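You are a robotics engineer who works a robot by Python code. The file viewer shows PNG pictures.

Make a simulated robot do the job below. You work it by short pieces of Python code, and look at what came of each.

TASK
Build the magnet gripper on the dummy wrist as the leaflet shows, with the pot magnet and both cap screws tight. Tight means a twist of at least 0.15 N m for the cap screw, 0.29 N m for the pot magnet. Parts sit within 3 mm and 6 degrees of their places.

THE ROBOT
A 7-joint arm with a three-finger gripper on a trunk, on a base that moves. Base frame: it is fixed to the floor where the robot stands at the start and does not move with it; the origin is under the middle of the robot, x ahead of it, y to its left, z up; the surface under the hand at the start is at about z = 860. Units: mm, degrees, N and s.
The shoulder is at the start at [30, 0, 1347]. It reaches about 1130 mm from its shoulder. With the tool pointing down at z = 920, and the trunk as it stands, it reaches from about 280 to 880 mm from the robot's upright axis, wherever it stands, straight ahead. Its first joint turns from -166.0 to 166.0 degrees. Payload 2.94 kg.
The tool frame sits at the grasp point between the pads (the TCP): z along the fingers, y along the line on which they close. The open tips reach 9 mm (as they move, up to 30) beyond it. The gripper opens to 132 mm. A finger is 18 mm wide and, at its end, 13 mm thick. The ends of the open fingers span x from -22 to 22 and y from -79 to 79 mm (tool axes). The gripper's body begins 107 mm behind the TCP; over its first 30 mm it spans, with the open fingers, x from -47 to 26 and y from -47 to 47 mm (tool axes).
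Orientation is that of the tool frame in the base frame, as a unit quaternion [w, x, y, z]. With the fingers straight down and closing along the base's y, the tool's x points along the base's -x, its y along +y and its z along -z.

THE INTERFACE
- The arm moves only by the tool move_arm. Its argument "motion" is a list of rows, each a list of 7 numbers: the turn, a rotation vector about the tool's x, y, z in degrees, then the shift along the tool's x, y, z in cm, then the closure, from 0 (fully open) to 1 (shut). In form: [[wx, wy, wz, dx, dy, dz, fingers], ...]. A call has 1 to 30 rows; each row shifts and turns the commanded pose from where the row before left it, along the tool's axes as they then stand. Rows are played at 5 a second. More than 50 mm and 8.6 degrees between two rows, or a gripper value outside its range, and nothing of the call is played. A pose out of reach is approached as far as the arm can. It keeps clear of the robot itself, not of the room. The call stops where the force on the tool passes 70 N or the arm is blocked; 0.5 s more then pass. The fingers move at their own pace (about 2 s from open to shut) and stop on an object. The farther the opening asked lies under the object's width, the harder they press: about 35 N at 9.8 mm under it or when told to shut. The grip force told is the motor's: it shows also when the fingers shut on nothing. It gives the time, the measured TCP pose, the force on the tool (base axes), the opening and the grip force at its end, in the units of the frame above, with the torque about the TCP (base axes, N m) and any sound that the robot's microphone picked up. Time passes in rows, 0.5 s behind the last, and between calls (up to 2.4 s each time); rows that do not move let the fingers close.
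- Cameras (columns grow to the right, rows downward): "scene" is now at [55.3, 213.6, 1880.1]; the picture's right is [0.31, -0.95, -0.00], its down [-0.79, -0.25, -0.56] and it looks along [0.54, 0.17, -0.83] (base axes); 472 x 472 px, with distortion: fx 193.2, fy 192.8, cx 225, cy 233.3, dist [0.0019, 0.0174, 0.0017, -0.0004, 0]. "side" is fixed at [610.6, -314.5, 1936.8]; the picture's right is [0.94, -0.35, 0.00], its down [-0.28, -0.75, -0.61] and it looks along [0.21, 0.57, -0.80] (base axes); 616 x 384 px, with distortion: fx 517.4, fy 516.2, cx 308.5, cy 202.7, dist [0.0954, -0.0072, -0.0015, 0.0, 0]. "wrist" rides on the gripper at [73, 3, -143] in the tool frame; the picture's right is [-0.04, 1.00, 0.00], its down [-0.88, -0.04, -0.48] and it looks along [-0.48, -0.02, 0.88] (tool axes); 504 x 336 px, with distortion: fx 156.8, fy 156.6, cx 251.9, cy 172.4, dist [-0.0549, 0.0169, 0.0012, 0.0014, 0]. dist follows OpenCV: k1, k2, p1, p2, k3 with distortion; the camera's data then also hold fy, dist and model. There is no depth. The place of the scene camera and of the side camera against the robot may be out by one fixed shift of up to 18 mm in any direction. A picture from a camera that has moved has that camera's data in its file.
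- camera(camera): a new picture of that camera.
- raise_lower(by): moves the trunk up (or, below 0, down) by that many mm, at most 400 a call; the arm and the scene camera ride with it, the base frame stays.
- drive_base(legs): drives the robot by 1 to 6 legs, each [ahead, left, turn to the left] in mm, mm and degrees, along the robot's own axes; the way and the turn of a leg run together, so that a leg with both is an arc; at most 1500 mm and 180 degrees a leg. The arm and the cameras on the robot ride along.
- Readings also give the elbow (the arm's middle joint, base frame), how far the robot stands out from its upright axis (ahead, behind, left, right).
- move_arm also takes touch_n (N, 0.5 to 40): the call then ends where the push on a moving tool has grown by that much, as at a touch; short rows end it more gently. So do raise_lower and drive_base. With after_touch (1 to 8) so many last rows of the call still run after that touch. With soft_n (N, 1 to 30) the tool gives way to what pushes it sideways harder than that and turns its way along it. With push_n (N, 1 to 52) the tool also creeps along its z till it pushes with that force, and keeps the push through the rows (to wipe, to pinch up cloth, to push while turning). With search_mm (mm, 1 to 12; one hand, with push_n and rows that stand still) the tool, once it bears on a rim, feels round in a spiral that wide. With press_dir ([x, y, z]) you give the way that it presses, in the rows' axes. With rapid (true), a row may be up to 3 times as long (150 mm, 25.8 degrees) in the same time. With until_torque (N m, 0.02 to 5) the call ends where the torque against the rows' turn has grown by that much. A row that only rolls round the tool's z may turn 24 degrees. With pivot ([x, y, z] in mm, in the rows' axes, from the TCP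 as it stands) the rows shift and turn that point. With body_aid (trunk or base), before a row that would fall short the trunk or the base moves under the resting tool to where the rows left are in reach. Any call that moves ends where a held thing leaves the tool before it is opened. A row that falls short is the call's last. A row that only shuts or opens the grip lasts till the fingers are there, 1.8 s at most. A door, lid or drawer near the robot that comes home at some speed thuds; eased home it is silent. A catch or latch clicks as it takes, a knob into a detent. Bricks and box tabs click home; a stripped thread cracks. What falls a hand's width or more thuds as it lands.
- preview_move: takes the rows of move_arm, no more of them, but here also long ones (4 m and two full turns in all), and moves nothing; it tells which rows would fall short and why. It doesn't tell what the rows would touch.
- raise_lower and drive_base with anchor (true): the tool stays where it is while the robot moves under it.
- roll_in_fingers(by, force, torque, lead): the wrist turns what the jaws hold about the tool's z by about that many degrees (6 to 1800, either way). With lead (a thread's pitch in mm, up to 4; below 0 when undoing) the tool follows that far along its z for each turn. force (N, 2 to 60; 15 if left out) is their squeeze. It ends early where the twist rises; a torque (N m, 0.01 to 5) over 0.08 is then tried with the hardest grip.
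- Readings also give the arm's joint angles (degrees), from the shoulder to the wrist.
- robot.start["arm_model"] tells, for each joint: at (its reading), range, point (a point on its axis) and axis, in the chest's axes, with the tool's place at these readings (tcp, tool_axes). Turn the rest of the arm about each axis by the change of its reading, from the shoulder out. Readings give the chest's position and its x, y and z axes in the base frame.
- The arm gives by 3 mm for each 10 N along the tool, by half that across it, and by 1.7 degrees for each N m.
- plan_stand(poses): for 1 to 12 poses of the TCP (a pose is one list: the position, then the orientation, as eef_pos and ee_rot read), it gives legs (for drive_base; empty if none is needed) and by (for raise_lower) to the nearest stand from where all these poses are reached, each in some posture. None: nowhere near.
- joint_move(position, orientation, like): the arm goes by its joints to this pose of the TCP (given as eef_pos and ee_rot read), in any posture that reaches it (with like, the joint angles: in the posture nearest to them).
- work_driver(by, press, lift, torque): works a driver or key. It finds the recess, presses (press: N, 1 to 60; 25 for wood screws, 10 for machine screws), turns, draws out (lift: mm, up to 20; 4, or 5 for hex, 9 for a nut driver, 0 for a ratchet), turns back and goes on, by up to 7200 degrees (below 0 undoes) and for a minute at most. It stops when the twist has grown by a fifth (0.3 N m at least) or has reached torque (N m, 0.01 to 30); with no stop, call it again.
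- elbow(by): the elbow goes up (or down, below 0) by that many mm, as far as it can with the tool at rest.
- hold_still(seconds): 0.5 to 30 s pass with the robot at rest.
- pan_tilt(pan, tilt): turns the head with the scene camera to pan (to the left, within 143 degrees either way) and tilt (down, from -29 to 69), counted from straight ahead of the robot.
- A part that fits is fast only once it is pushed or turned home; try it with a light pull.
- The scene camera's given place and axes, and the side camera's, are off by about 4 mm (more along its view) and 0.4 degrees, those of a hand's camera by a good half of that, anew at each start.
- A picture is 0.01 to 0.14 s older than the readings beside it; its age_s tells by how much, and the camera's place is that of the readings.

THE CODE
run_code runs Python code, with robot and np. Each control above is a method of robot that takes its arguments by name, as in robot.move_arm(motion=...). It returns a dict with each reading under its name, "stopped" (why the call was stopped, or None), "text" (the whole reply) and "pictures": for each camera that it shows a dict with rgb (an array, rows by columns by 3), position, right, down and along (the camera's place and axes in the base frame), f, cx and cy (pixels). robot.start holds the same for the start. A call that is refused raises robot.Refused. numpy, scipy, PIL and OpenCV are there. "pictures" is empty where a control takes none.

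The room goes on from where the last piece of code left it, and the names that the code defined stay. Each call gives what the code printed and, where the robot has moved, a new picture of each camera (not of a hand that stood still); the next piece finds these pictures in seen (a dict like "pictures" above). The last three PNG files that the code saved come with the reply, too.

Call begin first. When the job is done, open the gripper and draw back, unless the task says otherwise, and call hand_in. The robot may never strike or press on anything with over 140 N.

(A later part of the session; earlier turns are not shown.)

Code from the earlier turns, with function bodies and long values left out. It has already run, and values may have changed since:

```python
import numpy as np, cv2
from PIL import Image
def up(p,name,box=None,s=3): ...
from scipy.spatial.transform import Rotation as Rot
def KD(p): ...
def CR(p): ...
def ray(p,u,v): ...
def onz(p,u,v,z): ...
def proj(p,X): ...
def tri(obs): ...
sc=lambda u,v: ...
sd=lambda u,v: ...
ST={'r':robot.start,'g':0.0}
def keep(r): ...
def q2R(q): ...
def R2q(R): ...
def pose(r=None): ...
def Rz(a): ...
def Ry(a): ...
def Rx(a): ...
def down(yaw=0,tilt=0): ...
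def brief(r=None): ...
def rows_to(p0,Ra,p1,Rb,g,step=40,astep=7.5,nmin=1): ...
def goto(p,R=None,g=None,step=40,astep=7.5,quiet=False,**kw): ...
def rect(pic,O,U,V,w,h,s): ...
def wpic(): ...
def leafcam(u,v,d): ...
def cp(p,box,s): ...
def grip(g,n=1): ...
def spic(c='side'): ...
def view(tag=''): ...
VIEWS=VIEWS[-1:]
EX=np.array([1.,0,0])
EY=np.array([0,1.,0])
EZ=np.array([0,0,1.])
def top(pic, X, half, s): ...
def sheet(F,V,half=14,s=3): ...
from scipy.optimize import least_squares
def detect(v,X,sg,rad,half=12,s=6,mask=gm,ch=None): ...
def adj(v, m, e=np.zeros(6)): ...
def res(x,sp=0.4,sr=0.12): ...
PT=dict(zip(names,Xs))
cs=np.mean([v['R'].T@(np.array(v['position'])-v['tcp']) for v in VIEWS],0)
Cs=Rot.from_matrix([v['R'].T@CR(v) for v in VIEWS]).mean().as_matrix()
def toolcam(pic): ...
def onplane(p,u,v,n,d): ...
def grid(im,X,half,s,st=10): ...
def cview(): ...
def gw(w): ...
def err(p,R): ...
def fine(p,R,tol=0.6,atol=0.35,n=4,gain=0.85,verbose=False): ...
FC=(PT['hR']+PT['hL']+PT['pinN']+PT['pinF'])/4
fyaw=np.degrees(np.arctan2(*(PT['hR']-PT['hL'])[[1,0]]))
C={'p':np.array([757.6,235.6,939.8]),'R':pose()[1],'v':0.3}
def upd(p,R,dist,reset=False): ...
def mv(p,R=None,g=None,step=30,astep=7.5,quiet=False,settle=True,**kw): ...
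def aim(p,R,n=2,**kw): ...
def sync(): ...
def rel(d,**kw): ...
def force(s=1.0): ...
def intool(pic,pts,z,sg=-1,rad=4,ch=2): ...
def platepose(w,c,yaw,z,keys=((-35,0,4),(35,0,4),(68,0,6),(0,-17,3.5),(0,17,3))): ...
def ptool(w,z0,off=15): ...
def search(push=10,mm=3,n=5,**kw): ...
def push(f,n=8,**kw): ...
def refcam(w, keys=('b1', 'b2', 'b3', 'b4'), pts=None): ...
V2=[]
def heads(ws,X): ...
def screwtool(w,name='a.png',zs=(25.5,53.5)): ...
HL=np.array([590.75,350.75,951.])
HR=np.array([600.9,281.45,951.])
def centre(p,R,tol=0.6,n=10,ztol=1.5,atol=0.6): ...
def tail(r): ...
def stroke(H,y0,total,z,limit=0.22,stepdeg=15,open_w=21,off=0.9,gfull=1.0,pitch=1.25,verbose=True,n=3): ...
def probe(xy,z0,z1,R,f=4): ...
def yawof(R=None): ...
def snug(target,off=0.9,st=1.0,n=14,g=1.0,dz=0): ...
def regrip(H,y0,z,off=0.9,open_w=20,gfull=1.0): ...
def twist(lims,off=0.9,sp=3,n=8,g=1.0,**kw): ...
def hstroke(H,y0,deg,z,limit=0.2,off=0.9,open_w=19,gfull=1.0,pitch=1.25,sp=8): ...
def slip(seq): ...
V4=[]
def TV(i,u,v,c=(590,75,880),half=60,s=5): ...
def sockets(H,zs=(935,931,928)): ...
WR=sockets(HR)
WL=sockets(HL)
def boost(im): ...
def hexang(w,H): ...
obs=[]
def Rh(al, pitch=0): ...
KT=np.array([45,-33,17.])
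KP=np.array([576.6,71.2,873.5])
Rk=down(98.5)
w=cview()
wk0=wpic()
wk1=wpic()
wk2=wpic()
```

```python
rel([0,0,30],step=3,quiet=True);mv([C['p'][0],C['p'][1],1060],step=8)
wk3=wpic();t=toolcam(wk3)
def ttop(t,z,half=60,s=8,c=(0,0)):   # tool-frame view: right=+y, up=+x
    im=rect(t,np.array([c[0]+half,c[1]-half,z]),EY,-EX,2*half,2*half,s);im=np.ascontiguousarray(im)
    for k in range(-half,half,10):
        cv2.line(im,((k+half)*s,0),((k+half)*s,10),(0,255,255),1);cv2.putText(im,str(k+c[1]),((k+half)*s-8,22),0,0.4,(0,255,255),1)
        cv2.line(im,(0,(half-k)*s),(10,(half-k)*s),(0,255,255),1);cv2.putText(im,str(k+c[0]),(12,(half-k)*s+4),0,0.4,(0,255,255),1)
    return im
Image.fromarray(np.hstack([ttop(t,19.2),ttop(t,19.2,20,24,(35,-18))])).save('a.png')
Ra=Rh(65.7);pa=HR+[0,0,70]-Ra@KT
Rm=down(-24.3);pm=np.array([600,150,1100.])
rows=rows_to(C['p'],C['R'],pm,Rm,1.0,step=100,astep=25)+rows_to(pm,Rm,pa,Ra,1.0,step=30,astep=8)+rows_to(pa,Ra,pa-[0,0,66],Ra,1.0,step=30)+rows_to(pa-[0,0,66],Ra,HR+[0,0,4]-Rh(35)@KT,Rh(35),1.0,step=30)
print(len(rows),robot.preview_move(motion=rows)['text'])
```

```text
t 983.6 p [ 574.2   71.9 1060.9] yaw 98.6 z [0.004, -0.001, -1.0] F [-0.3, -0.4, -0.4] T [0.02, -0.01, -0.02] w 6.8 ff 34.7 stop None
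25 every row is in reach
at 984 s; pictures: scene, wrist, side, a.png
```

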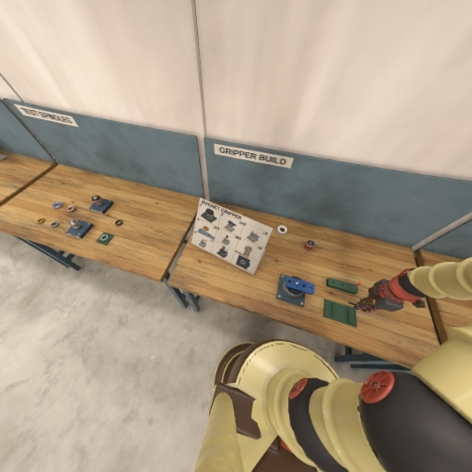

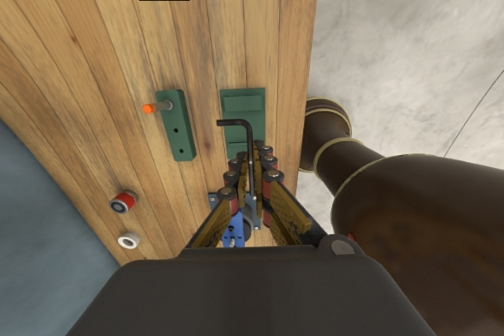

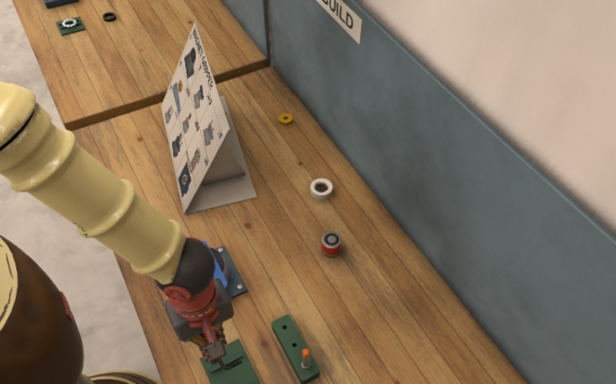

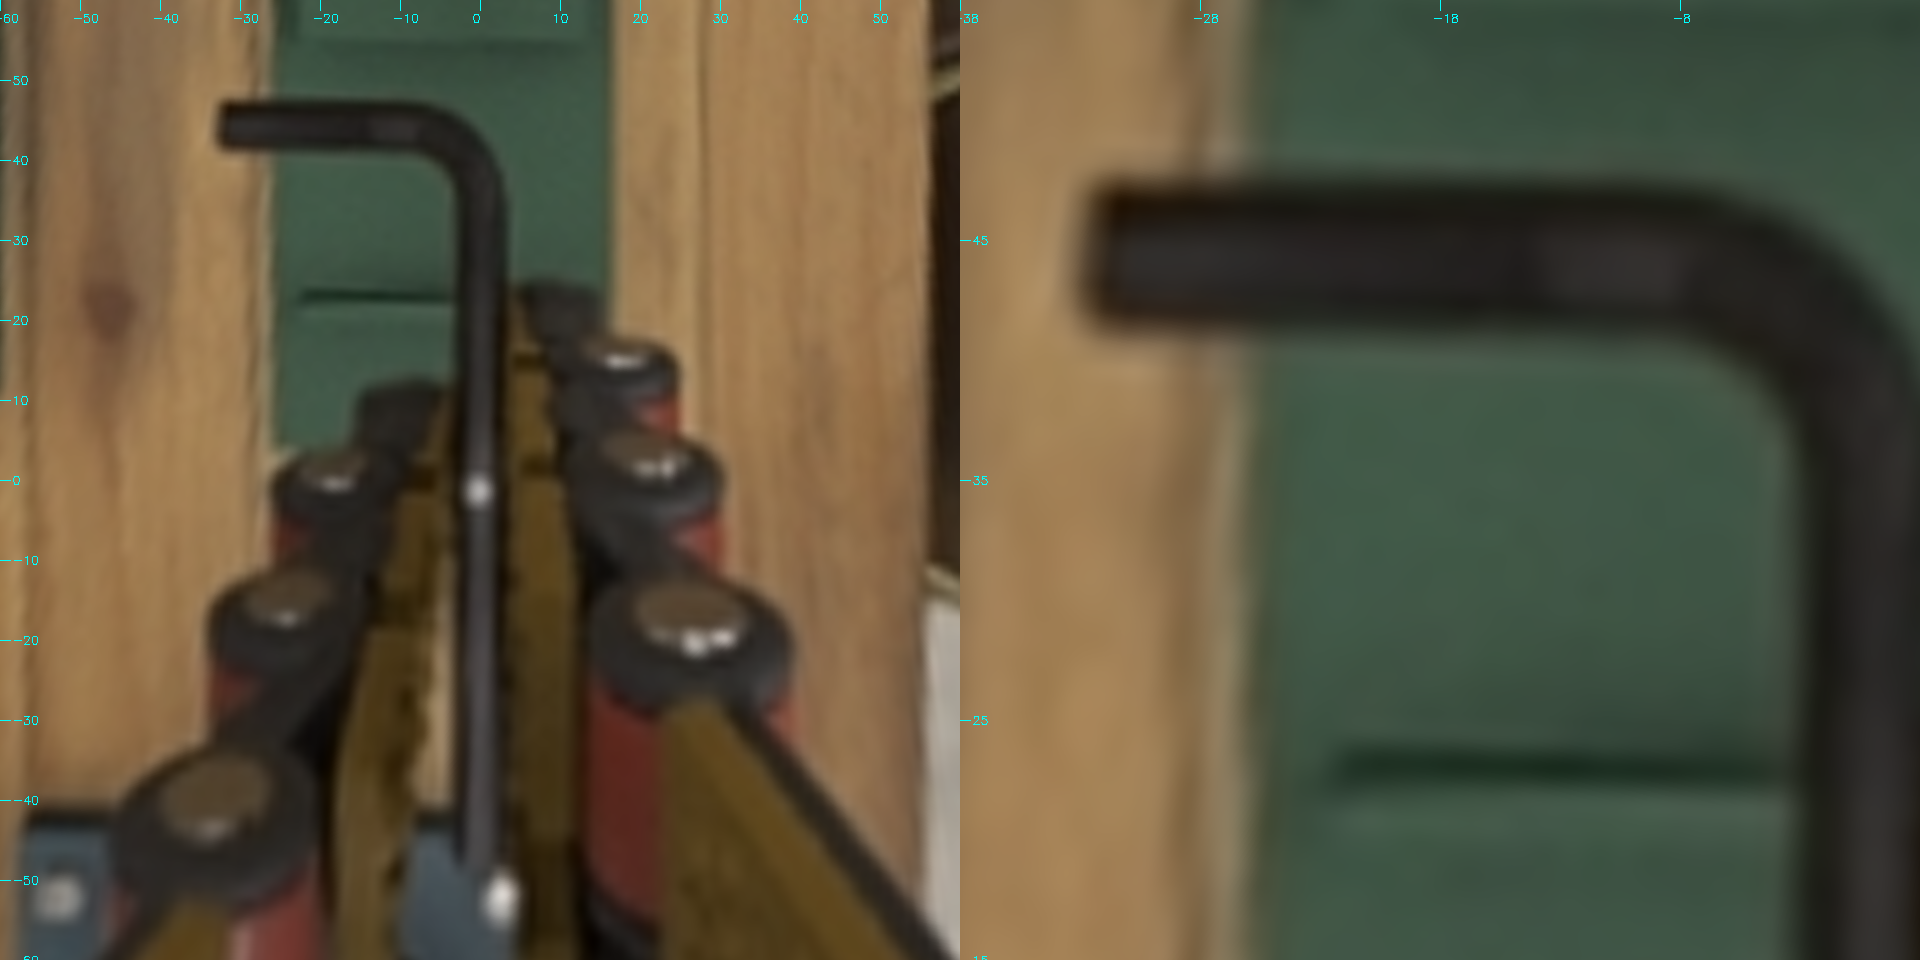

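```python
mv(pm,Rm,step=15,astep=5)
V6=[]
for pit in (60,40,20):
    R=Rh(65.7,pit);p=HR+[0,0,85]-R@KT
    r=mv(p,R,step=12,astep=4);V6.append(cview());print(r['joint angles'],r['elbow'])
    if r['stopped']:break
Image.fromarray(np.hstack([np.array(Image.fromarray(i['rgb']).crop((60,20,300,240)).resize((640,587),Image.BICUBIC)) for i in V6])).save('a.png')
```

```text
t 989.4 p [ 598.9  151.5 1100.4] yaw -24.4 z [-0.003, 0.005, -1.0] F [-0.5, 0.2, -0.7] T [0.0, 0.02, -0.02] w 6.8 ff 34.9 stop None
t 993.2 p [ 651.5  279.3 1065.6] yaw -24.4 z [0.202, 0.453, -0.868] F [0.1, 0.1, -1.0] T [-0.02, 0.01, -0.03] w 6.8 ff 34.6 stop None
[23.1, 5.1, 53.8, 93.8, 57.0, 35.7, -39.9] [373.7, 212.9, 1650.7]
t 996.0 p [ 644.5  271.  1073.2] yaw -24.0 z [0.314, 0.699, -0.643] F [0.1, 0.1, -0.6] T [0.0, -0.01, -0.02] w 6.8 ff 34.7 stop None
[33.6, 6.4, 62.4, 88.2, 71.7, 54.0, -61.6] [373.0, 164.9, 1610.8]
t 999.1 p [ 638.8  259.1 1071.9] yaw -23.7 z [0.383, 0.857, -0.344] F [-0.1, -0.5, -0.8] T [0.01, -0.03, 0.0] w 6.8 ff 34.6 stop None
[41.0, 16.8, 66.0, 80.0, 76.3, 73.3, -72.6] [395.6, 116.4, 1548.0]
at 1000 s; pictures: scene, wrist, side, a.png
```

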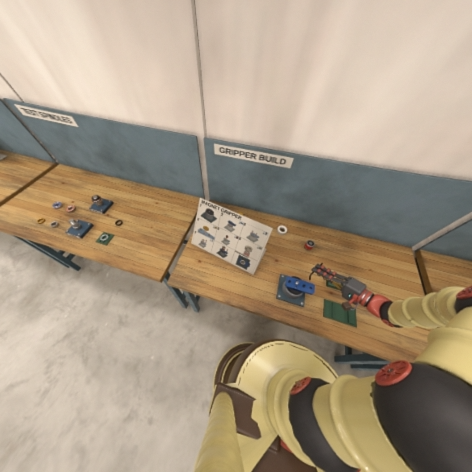

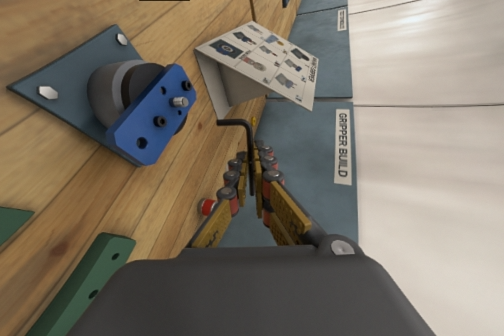

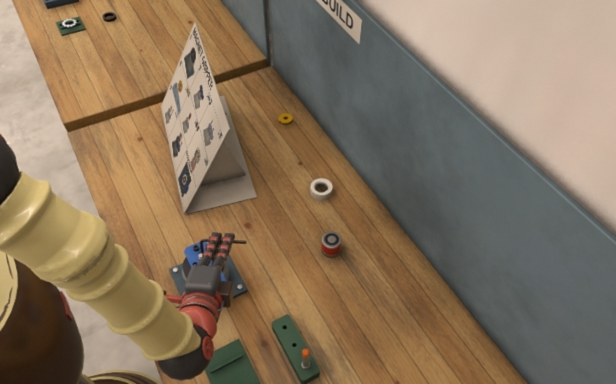

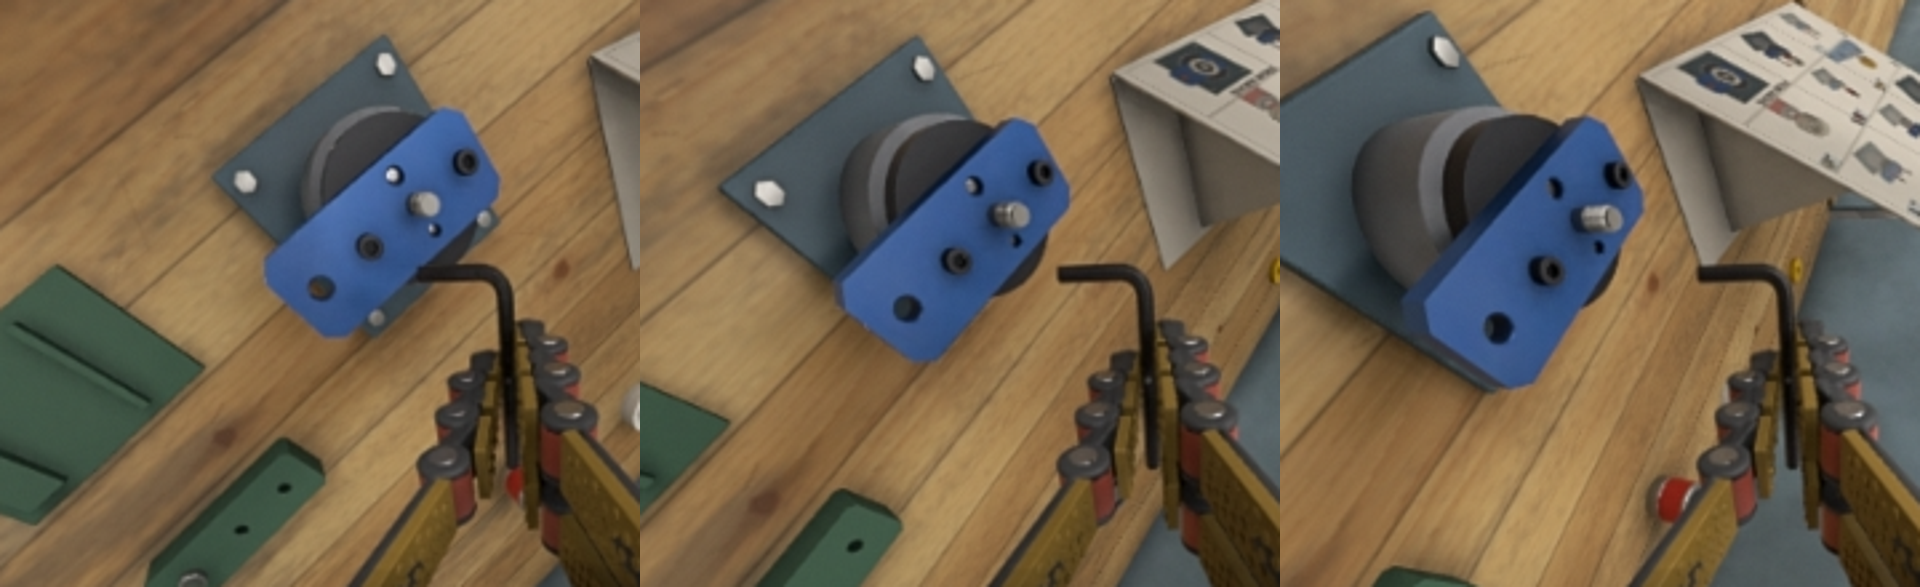

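```python
KT=np.array([44.3,-32.2,19.2])
Ra=Rh(65.7)
r=mv(HR+[0,0,60]-Ra@KT,Ra,step=10,astep=4);V6.append(cview());print(r['joint angles'],r['elbow'])
HS=HR+Rz(fyaw)@np.array([33.0,0,0])
def shift(w,d):
    q=dict(w);q['position']=np.array(w['position'])-d*w['R'][:,2]-d*EZ;return q
known={'b1':(PT['b1'],1,6),'b2':(PT['b2'],1,6),'hs':(HS,-1,6)}
def fitd(ws):
    O=[]
    for i,w in enumerate(ws):
        for k,(X,sg,rad) in known.items():
            d=detect(shift(w,2),X,sg,rad,mask=None,half=14,ch=2 if k=='hs' else None)
            if d is not None: O.append((i,k,d[0]));print(i,k,d[2]-X,d[1])
    return O
O6=fitd(V6[:3])
f=lambda x:np.concatenate([proj(shift(V6[i],x[0]),known[k][0])[0]-uv for i,k,uv in O6])
s=least_squares(f,[2.]);print(s.x,s.fun)
def overlay(w,box,s,circles,gamma=0.7):
    im=np.array(Image.fromarray(np.clip(w['rgb'],0,255).astype(np.uint8)).crop(box).resize(((box[2]-box[0])*s,(box[3]-box[1])*s),Image.BICUBIC))
    im=np.clip((im/255.)**gamma*255,0,255).astype(np.uint8);a=np.linspace(0,2*np.pi,50)
    for X,rad in circles:
        uv=proj(w,np.array(X)+np.c_[rad*np.cos(a),rad*np.sin(a),0*a]);cv2.polylines(im,[((uv-box[:2]+.5)*s*16).astype(np.int32)],True,(255,0,0),1,cv2.LINE_AA,4)
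    return im
STUD=np.array([595.8,316.1,972.4])
circ=[(HR+[0,0,8],6.5),(HL+[0,0,8],6.5),(HR,6.5),(HL,6.5),(STUD,5),(HS,6.3)]
Image.fromarray(np.hstack([overlay(shift(w,s.x[0]),(120,60,230,180),8,circ) for w in V6[2:4]])).save('a.png')
```

```text
t 1001.8 p [ 635.5  244.6 1043.4] yaw 77.9 z [0.411, 0.912, 0.0] F [0.8, 1.2, 0.2] T [0.0, 0.03, 0.0] w 6.8 ff 33.8 stop None
[44.7, 35.3, 66.7, 66.9, 78.6, 92.3, -79.6] [422.0, 71.6, 1444.9]
0 b1 [-0.25  0.78  0.  ] 5.4833083
0 b2 [-0.31  0.3   0.  ] 5.487592
0 hs [-0.15  0.51  0.  ] 6.340742
1 b1 [1.6  0.68 0.  ] 5.431131
1 b2 [1.69 0.32 0.  ] 5.3990817
1 hs [1.67 0.77 0.  ] 6.3529887
2 b1 [0.19 1.52 0.  ] 5.3450828
2 b2 [0.26 2.28 0.  ] 5.4603667
2 hs [1.1  1.61 0.  ] 6.143411
[3.3] [ 0.14  0.38  0.36  0.29  0.26  0.24 -0.6  -0.99 -0.11 -1.18 -0.45 -0.8   0.42  0.48 -0.1   0.37 -0.15 -0.06]
at 1003 s; pictures: scene, wrist, side, a.png
```

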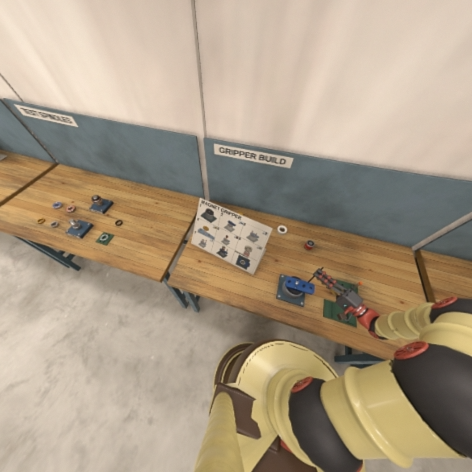

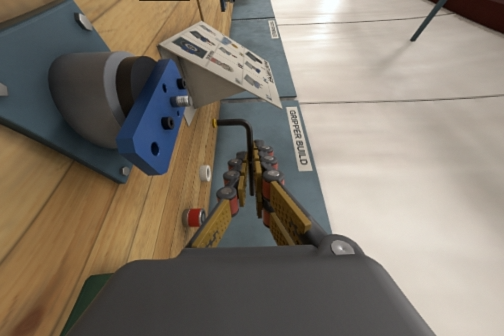

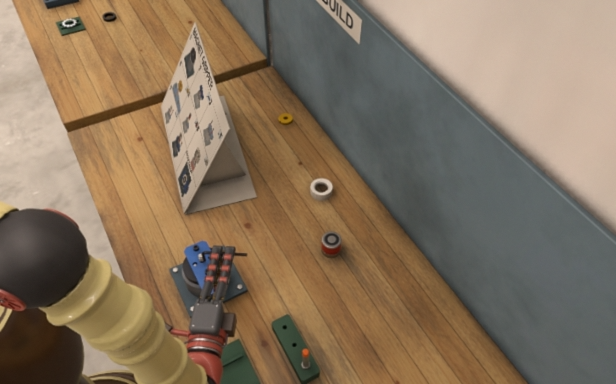

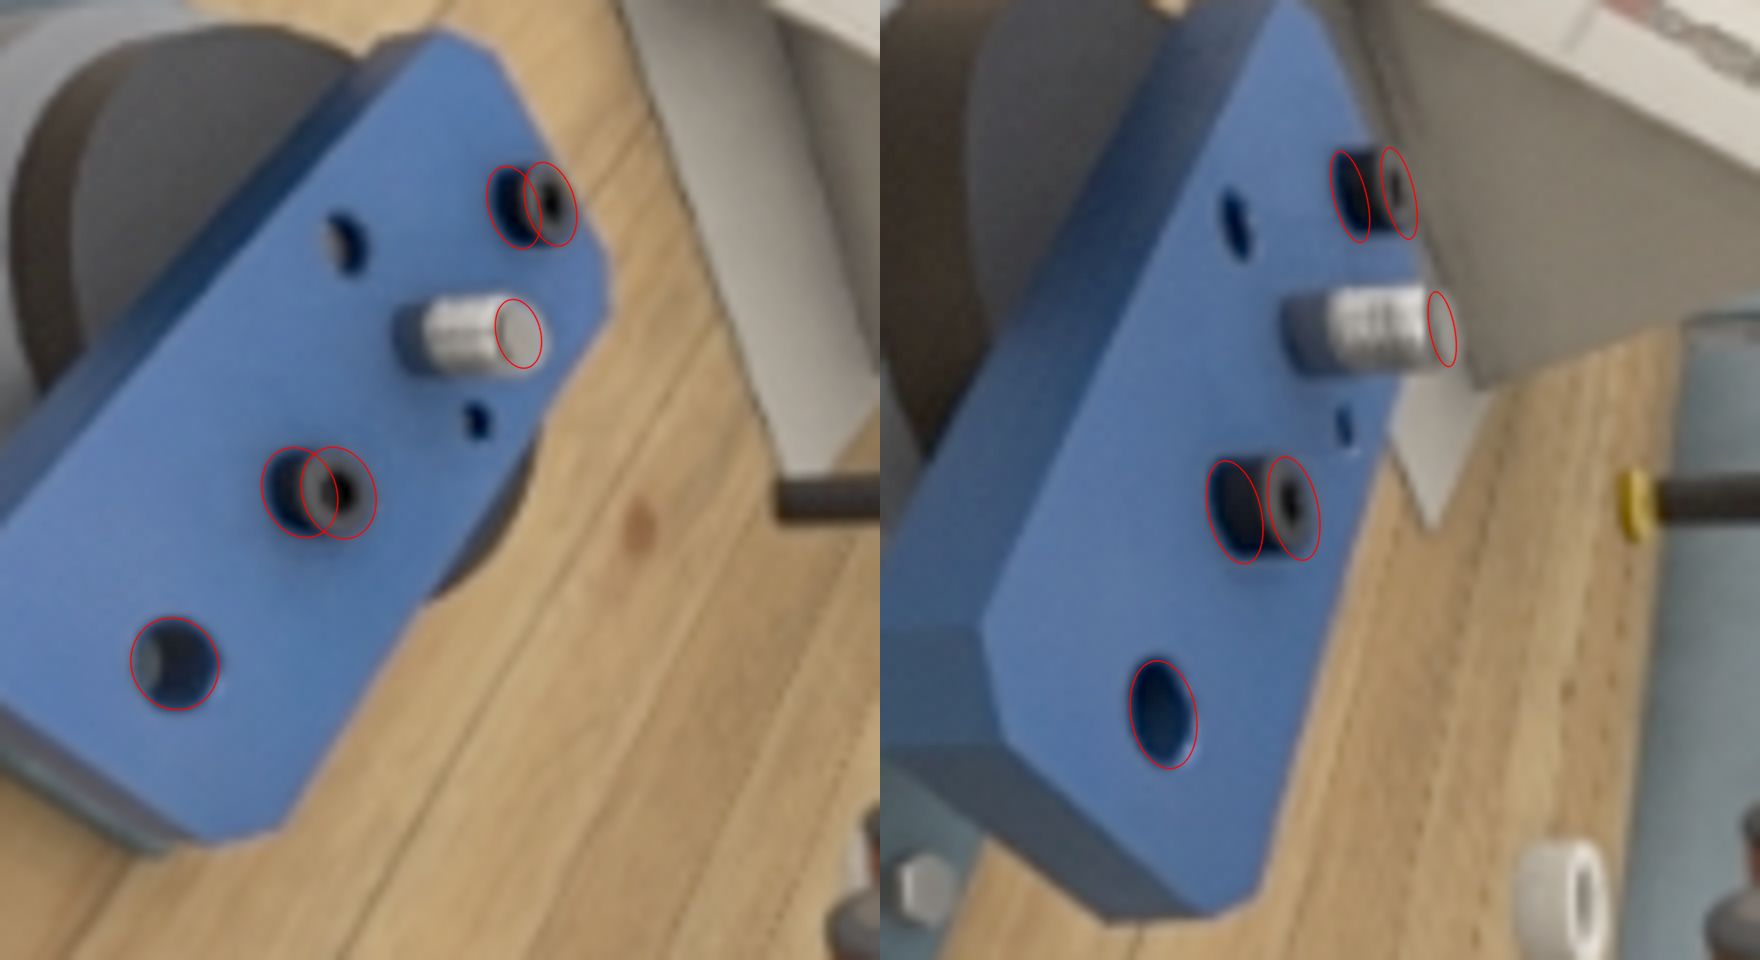

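```python
DZ=3.3
KT=np.array([44.3,-32.2,19.2-DZ])
SR=np.array([600.85,281.55,959+DZ]);SL=np.array([590.7,350.85,959+DZ])
def tip(): p,R=pose();return p+R@KT
def azim(): return np.degrees(np.arctan2(pose()[1][1,2],pose()[1][0,2]))
def kcentre(X,R,tol=0.5,n=10,ztol=1.2):
    p=X-R@KT
    for i in range(n):
        mv(p,R,quiet=True,step=3)
        e=X-tip();a=err(p,R)[1]
        if np.hypot(e[0],e[1])<tol and abs(e[2])<ztol and np.abs(a).max()<0.7: break
    print('kcentre',i+1,'tip err',e,a)
def kview(name='a.png'):
    w=shift(cview(),DZ);im=overlay(w,(180,85,270,160),12,circ+[(tip()-[0,0,DZ],3.3)])
    im2=overlay(w,(180,85,270,160),12,[])
    Image.fromarray(np.hstack([im,im2])[:,:]).resize((1800,750)).save(name);return w
mv(SR+[0,0,22]-Ra@KT,Ra,step=5,touch_n=6)
mv(SR+[0,0,8]-Ra@KT,Ra,step=3,touch_n=6)
kcentre(SR+[0,0,4],Ra);print(force())
w=kview()
```

```text
t 1004.5 p [ 634.2  247.3 1016.4] yaw 141.1 z [0.418, 0.908, 0.003] F [0.0, 0.2, -0.3] T [-0.01, 0.0, -0.02] w 6.8 ff 34.5 stop None
t 1006.4 p [ 634.   250.1 1001.2] yaw -173.7 z [0.411, 0.912, 0.004] F [0.1, -0.1, -0.9] T [0.0, 0.0, 0.03] w 6.8 ff 35.0 stop None
kcentre 10 tip err [-0.54 -0.02 -1.03] [-0.18 -0.05  0.43]
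(array([-0.2, -0.3,  0.4]), array([ 0.  , -0.04, -0.01]))
at 1018 s; pictures: scene, wrist, side, a.png
```

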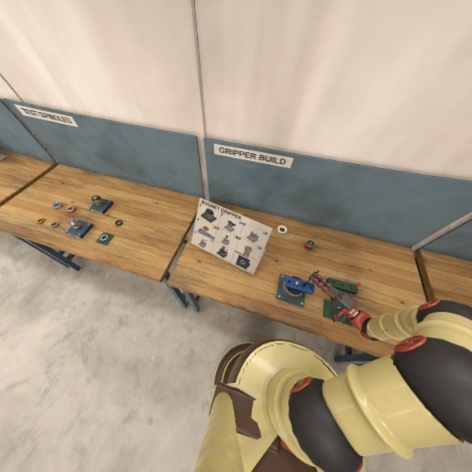

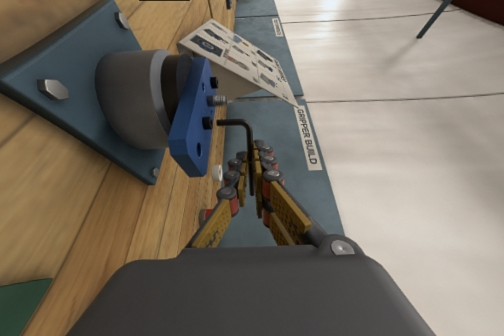

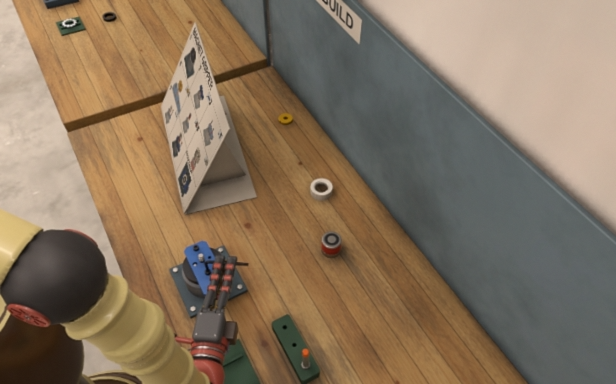

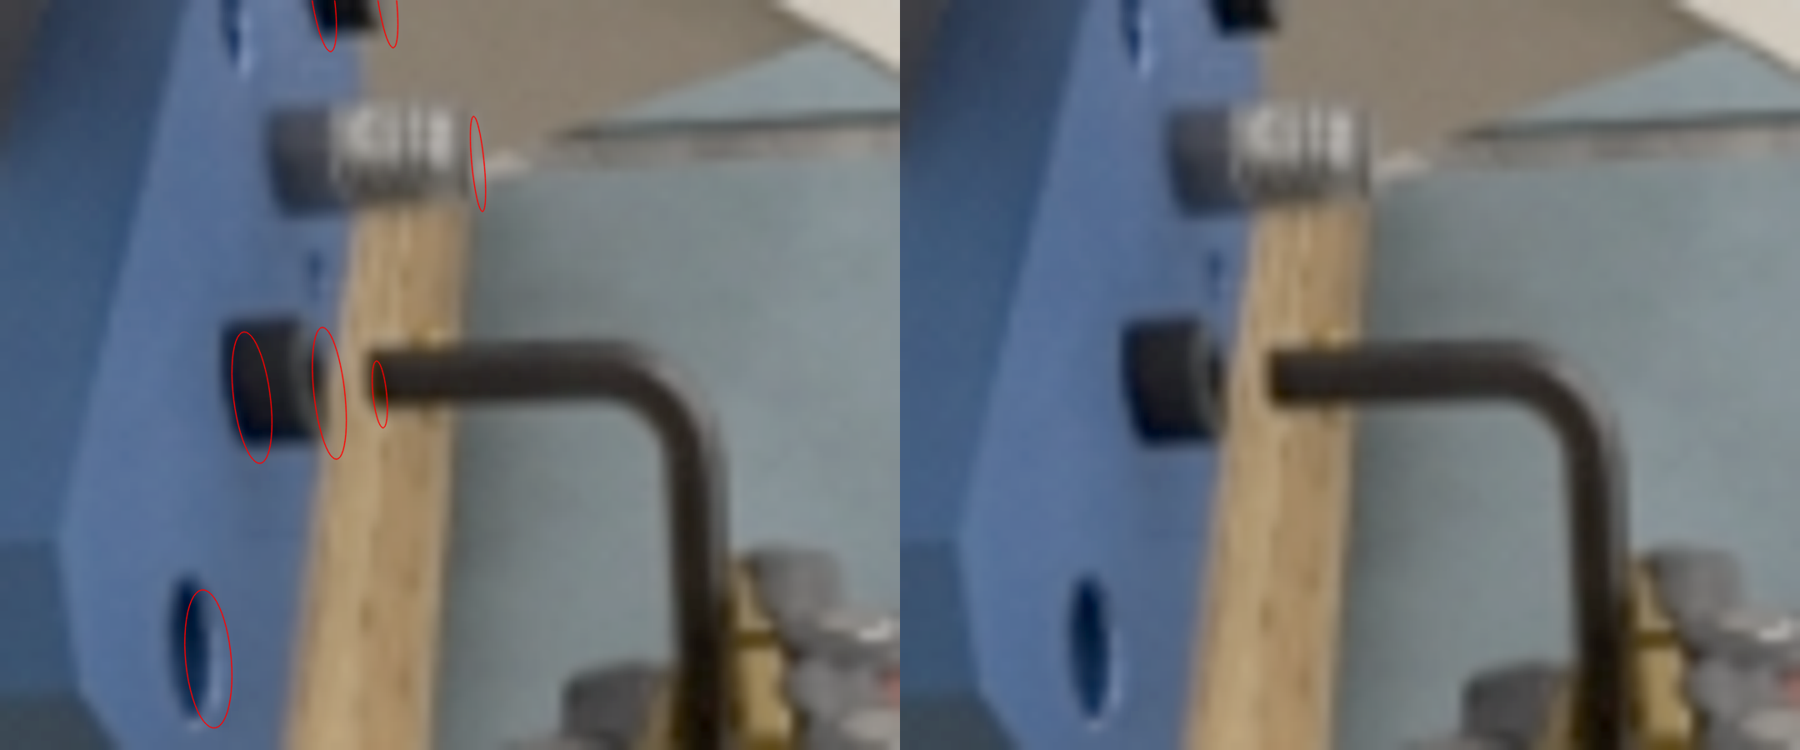

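```python
v=VIEWS[-1];print(v['R'].T@(np.array(v['position'])-v['tcp']),cs,Rot.from_matrix(Cs.T@v['R'].T@CR(v)).as_rotvec(degrees=True))
def kpush(f=3,n=8,**kw):
    r=keep(robot.move_arm(motion=[[0,0,0,0,0,0,1.0]]*n,push_n=f,press_dir=[0,-1,0],**kw));sync()
    print('az %.1f'%azim(),'tip',tip(),r['force'],r['torque'],r['grip_width'],r['stopped'],tail(r));return r
kpush(3,8);print(tip()-SR,force())
w=kview()
```

```text
[  73.78    2.41 -143.86] [  72.59    2.93 -143.54] [ 0.07  0.01 -0.02]
az 65.3 tip [601.09 282.17 960.83] [0.7, -0.8, 0.1] [0.0, -0.02, 0.04] 6.8 None 
[ 0.24  0.62 -1.47] (array([-0.9,  0.6,  0.2]), array([ 0.01,  0.02, -0.01]))
at 1022 s; pictures: scene, wrist, side, a.png
```

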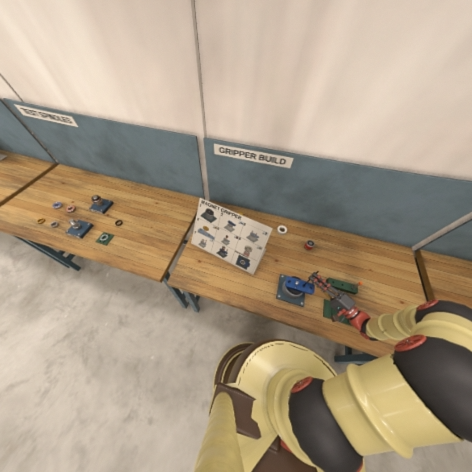

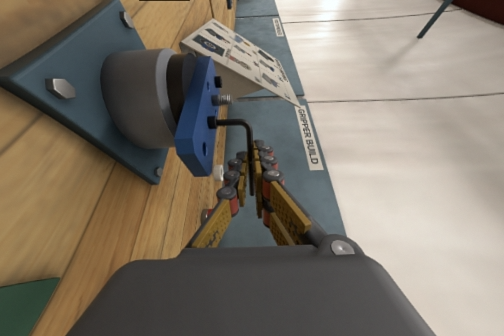

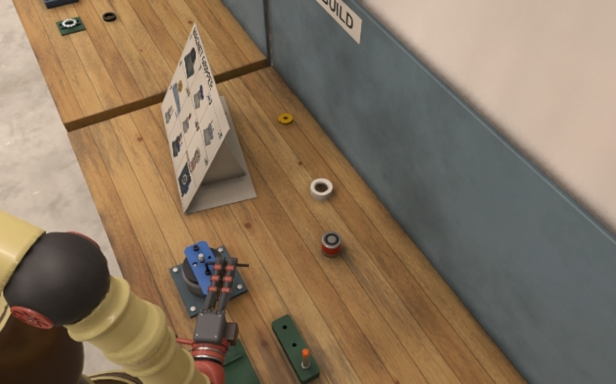

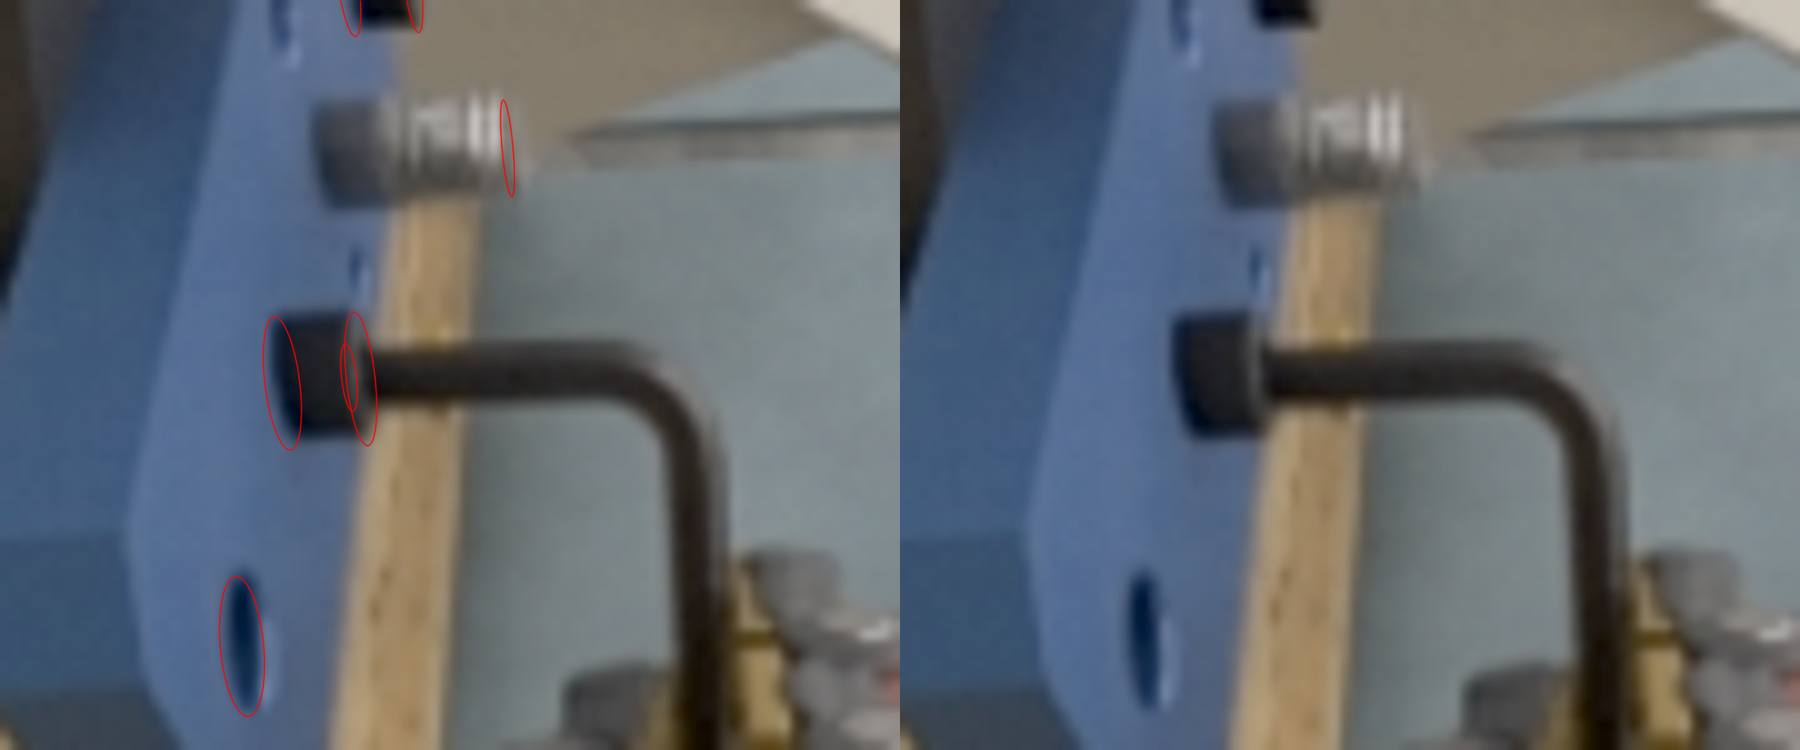

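```python
kpush(4,12);print(tip()-SR,force())
w=kview()
```

```text
az 65.7 tip [600.92 281.75 960.58] [0.0, 1.0, 5.4] [0.25, 0.13, -0.01] 7.3 None 
[ 0.07  0.2  -1.72] (array([0.3, 0.9, 3.8]), array([0.23, 0.16, 0.  ]))
at 1026 s; pictures: scene, wrist, side, a.png
```

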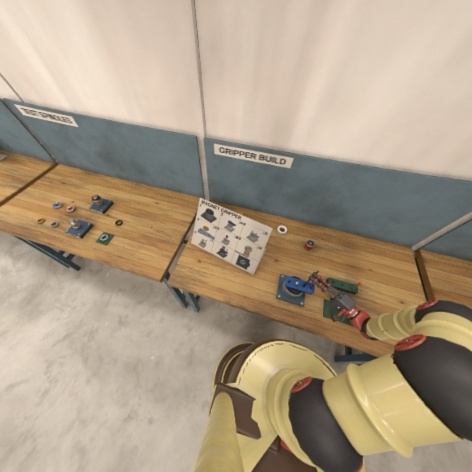

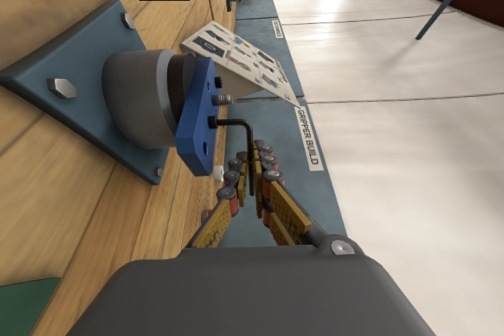

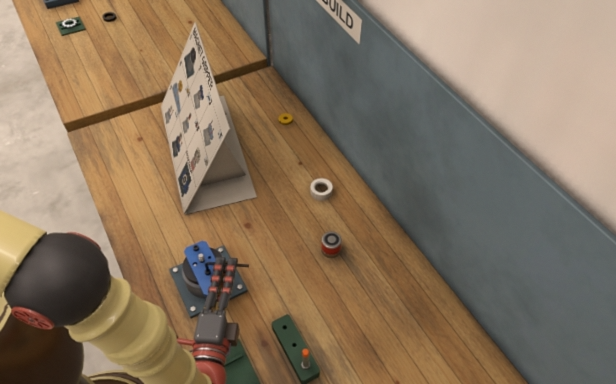

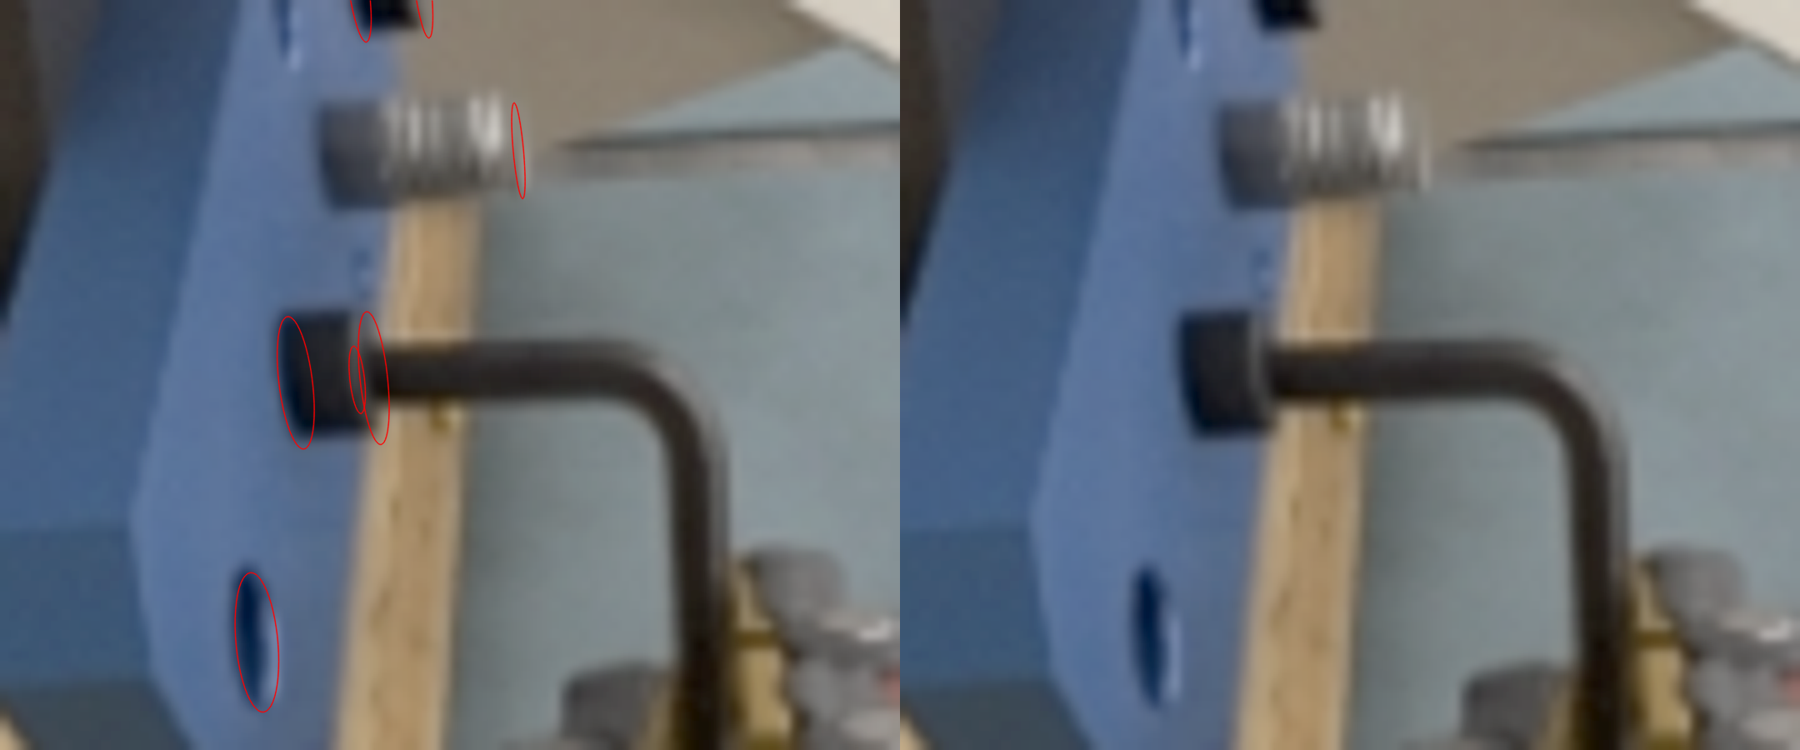

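```python
kpush(4,5,search_mm=2);print(tip()-SR,force())
w=kview()
```

```text
az 68.3 tip [601.54 281.72 956.86] [-2.1, 0.6, 3.1] [0.14, 0.17, 0.06] 7.3 stopped in row 5: it sank and bears again, or is held from two sides; the commanded pose is now the measured one stopped in row 5: it sank and bears again, or is held from two sides; the commanded pose is now the measured one
[ 0.69  0.17 -5.44] (array([-1.5,  1.7,  0.6]), array([ 0.09,  0.07, -0.03]))
at 1036 s; pictures: scene, wrist, side, a.png
```

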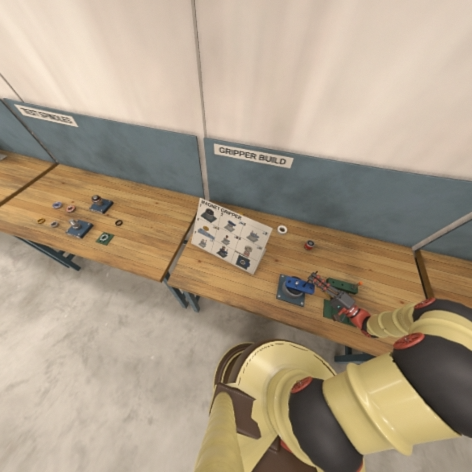

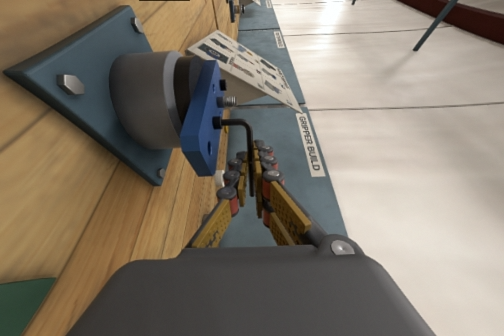

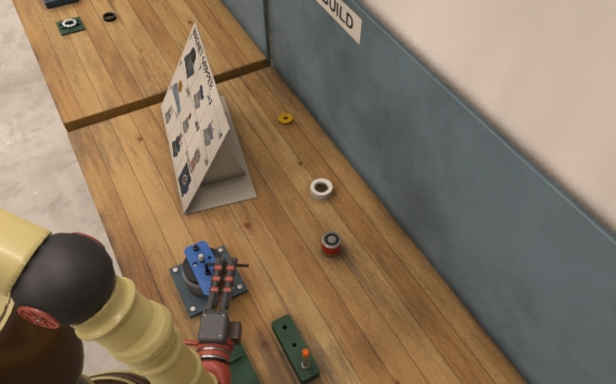

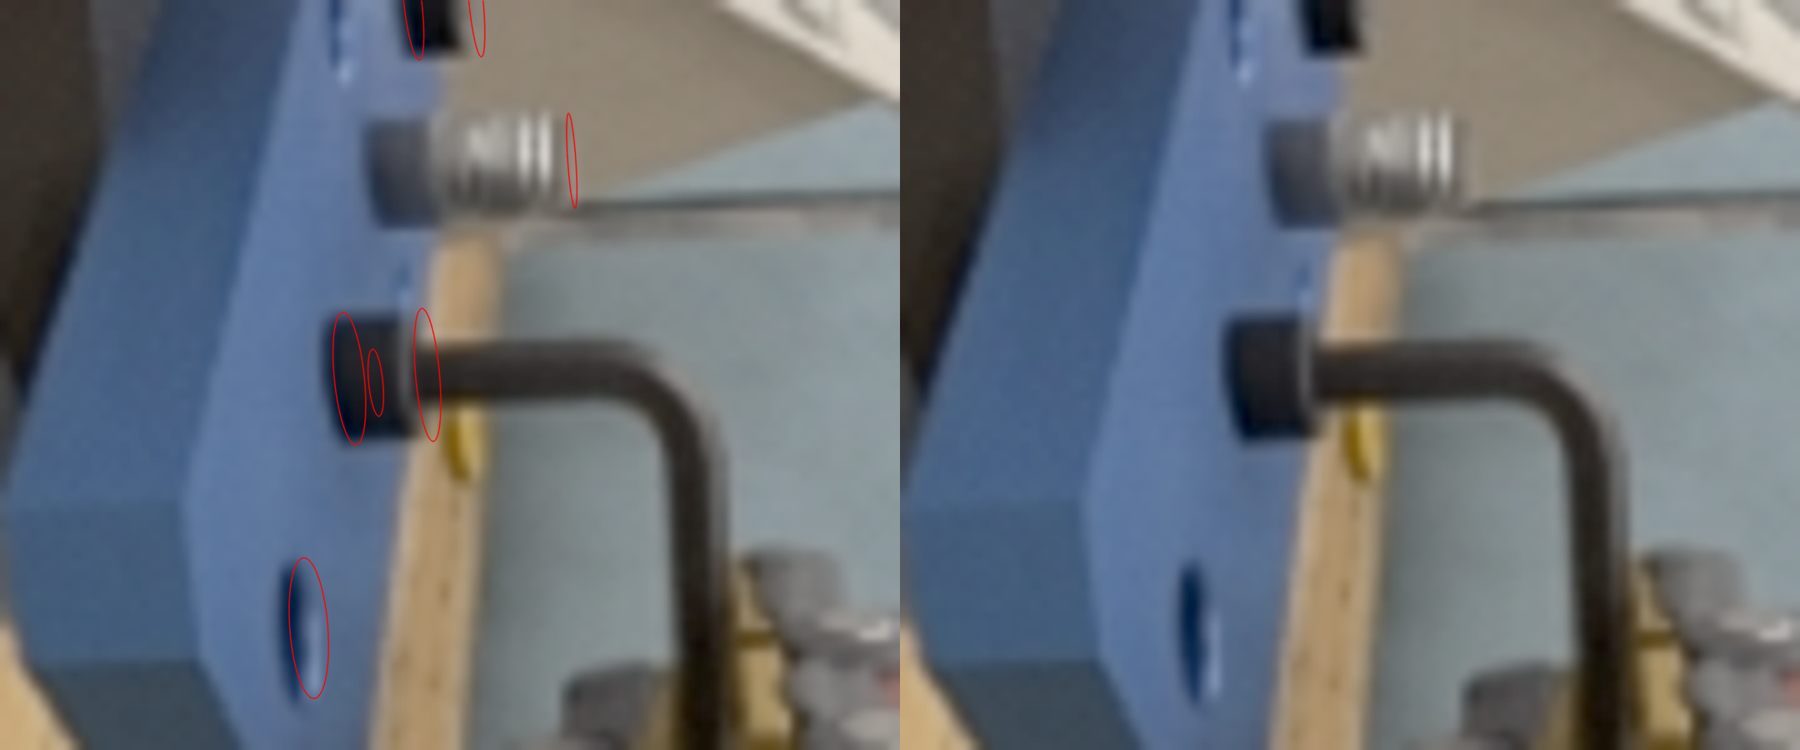

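```python
def kt(S,s=1.0):
    f,t=force(s);p,R=pose();return t[2]+np.cross((p-S)/1000,f)[2],f,t
def kturn(S,target,st=1.0,n=14):
    for i in range(n):
        r=keep(robot.move_arm(motion=[[0,-st,0,0,0,0,1.0]],pivot=[float(x) for x in KT]))
        p,R=pose();T0=r['torque'][2]+np.cross((p-S)/1000,r['force'])[2]
        T,f,t=kt(S)
        print('az %.1f'%azim(),'T %.2f %.2f'%(T0,T),tip()-S,f,t,ST['r']['grip_width'],r['stopped'],tail(r))
        if T>target or r['stopped']: break
    sync()
print(kt(SR))
kturn(SR,0.33,1.2,14)
w=kview()
```

```text
(np.float64(0.0022250000000000134), array([-1.8,  1.9,  0.2]), array([ 0.08,  0.03, -0.01]))
az 67.3 T -0.01 0.00 [-1.26 -0.32 -5.44] [-2.7  0.   1.8] [0.07 0.17 0.09] 7.2 None 
az 66.0 T 0.03 -0.02 [-0.66  0.85 -4.93] [-3.4 -1.   2.8] [0.08 0.2  0.12] 7.2 None 
az 64.8 T 0.06 0.05 [-0.53  0.84 -5.5 ] [-2.4 -1.4 -0.2] [0.04 0.04 0.17] 6.9 None 
az 63.6 T 0.01 0.05 [-0.29 -0.13 -4.91] [-1.8 -0.4  2.3] [0.12 0.09 0.12] 6.9 None 
az 62.5 T 0.09 0.06 [ 0.23  0.45 -4.71] [-2.7 -0.2  3.2] [0.17 0.14 0.16] 7.2 None 
az 61.1 T 0.08 0.08 [-0.28  0.25 -5.08] [-1.7  1.7  2.1] [0.18 0.05 0.09] 6.7 None 
az 59.8 T 0.21 0.12 [-0.99 -0.7  -5.12] [-1.6  1.1  7. ] [0.19 0.06 0.15] 7.2 None 
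az 59.0 T 0.20 0.20 [-0.98 -0.46 -5.02] [-1.   0.6  6.7] [0.13 0.04 0.22] 6.9 None 
az 57.6 T 0.25 0.32 [ 0.12 -0.28 -5.52] [1.  2.8 5.8] [ 0.12 -0.01  0.2 ] 6.9 None 
az 56.5 T 0.25 0.28 [ 0.56  1.14 -5.69] [0.8 4.3 3.5] [0.1  0.03 0.13] 6.9 None 
az 55.1 T 0.31 0.28 [ 1.08  1.92 -5.66] [1.7 2.9 6.5] [0.13 0.   0.14] 6.9 None 
az 53.9 T 0.36 0.18 [ 1.4   2.57 -6.47] [2.3 4.2 4.9] [ 0.22  0.   -0.02] 6.9 None 
az 52.5 T 0.41 0.27 [ 1.37  2.4  -5.34] [2.2 5.3 3.7] [0.14 0.07 0.05] 6.9 None 
az 51.5 T 0.33 0.34 [ 1.3   1.67 -5.03] [3.8 5.4 2.8] [0.05 0.01 0.05] 6.9 None
at 1058 s; pictures: scene, wrist, side, a.png
```

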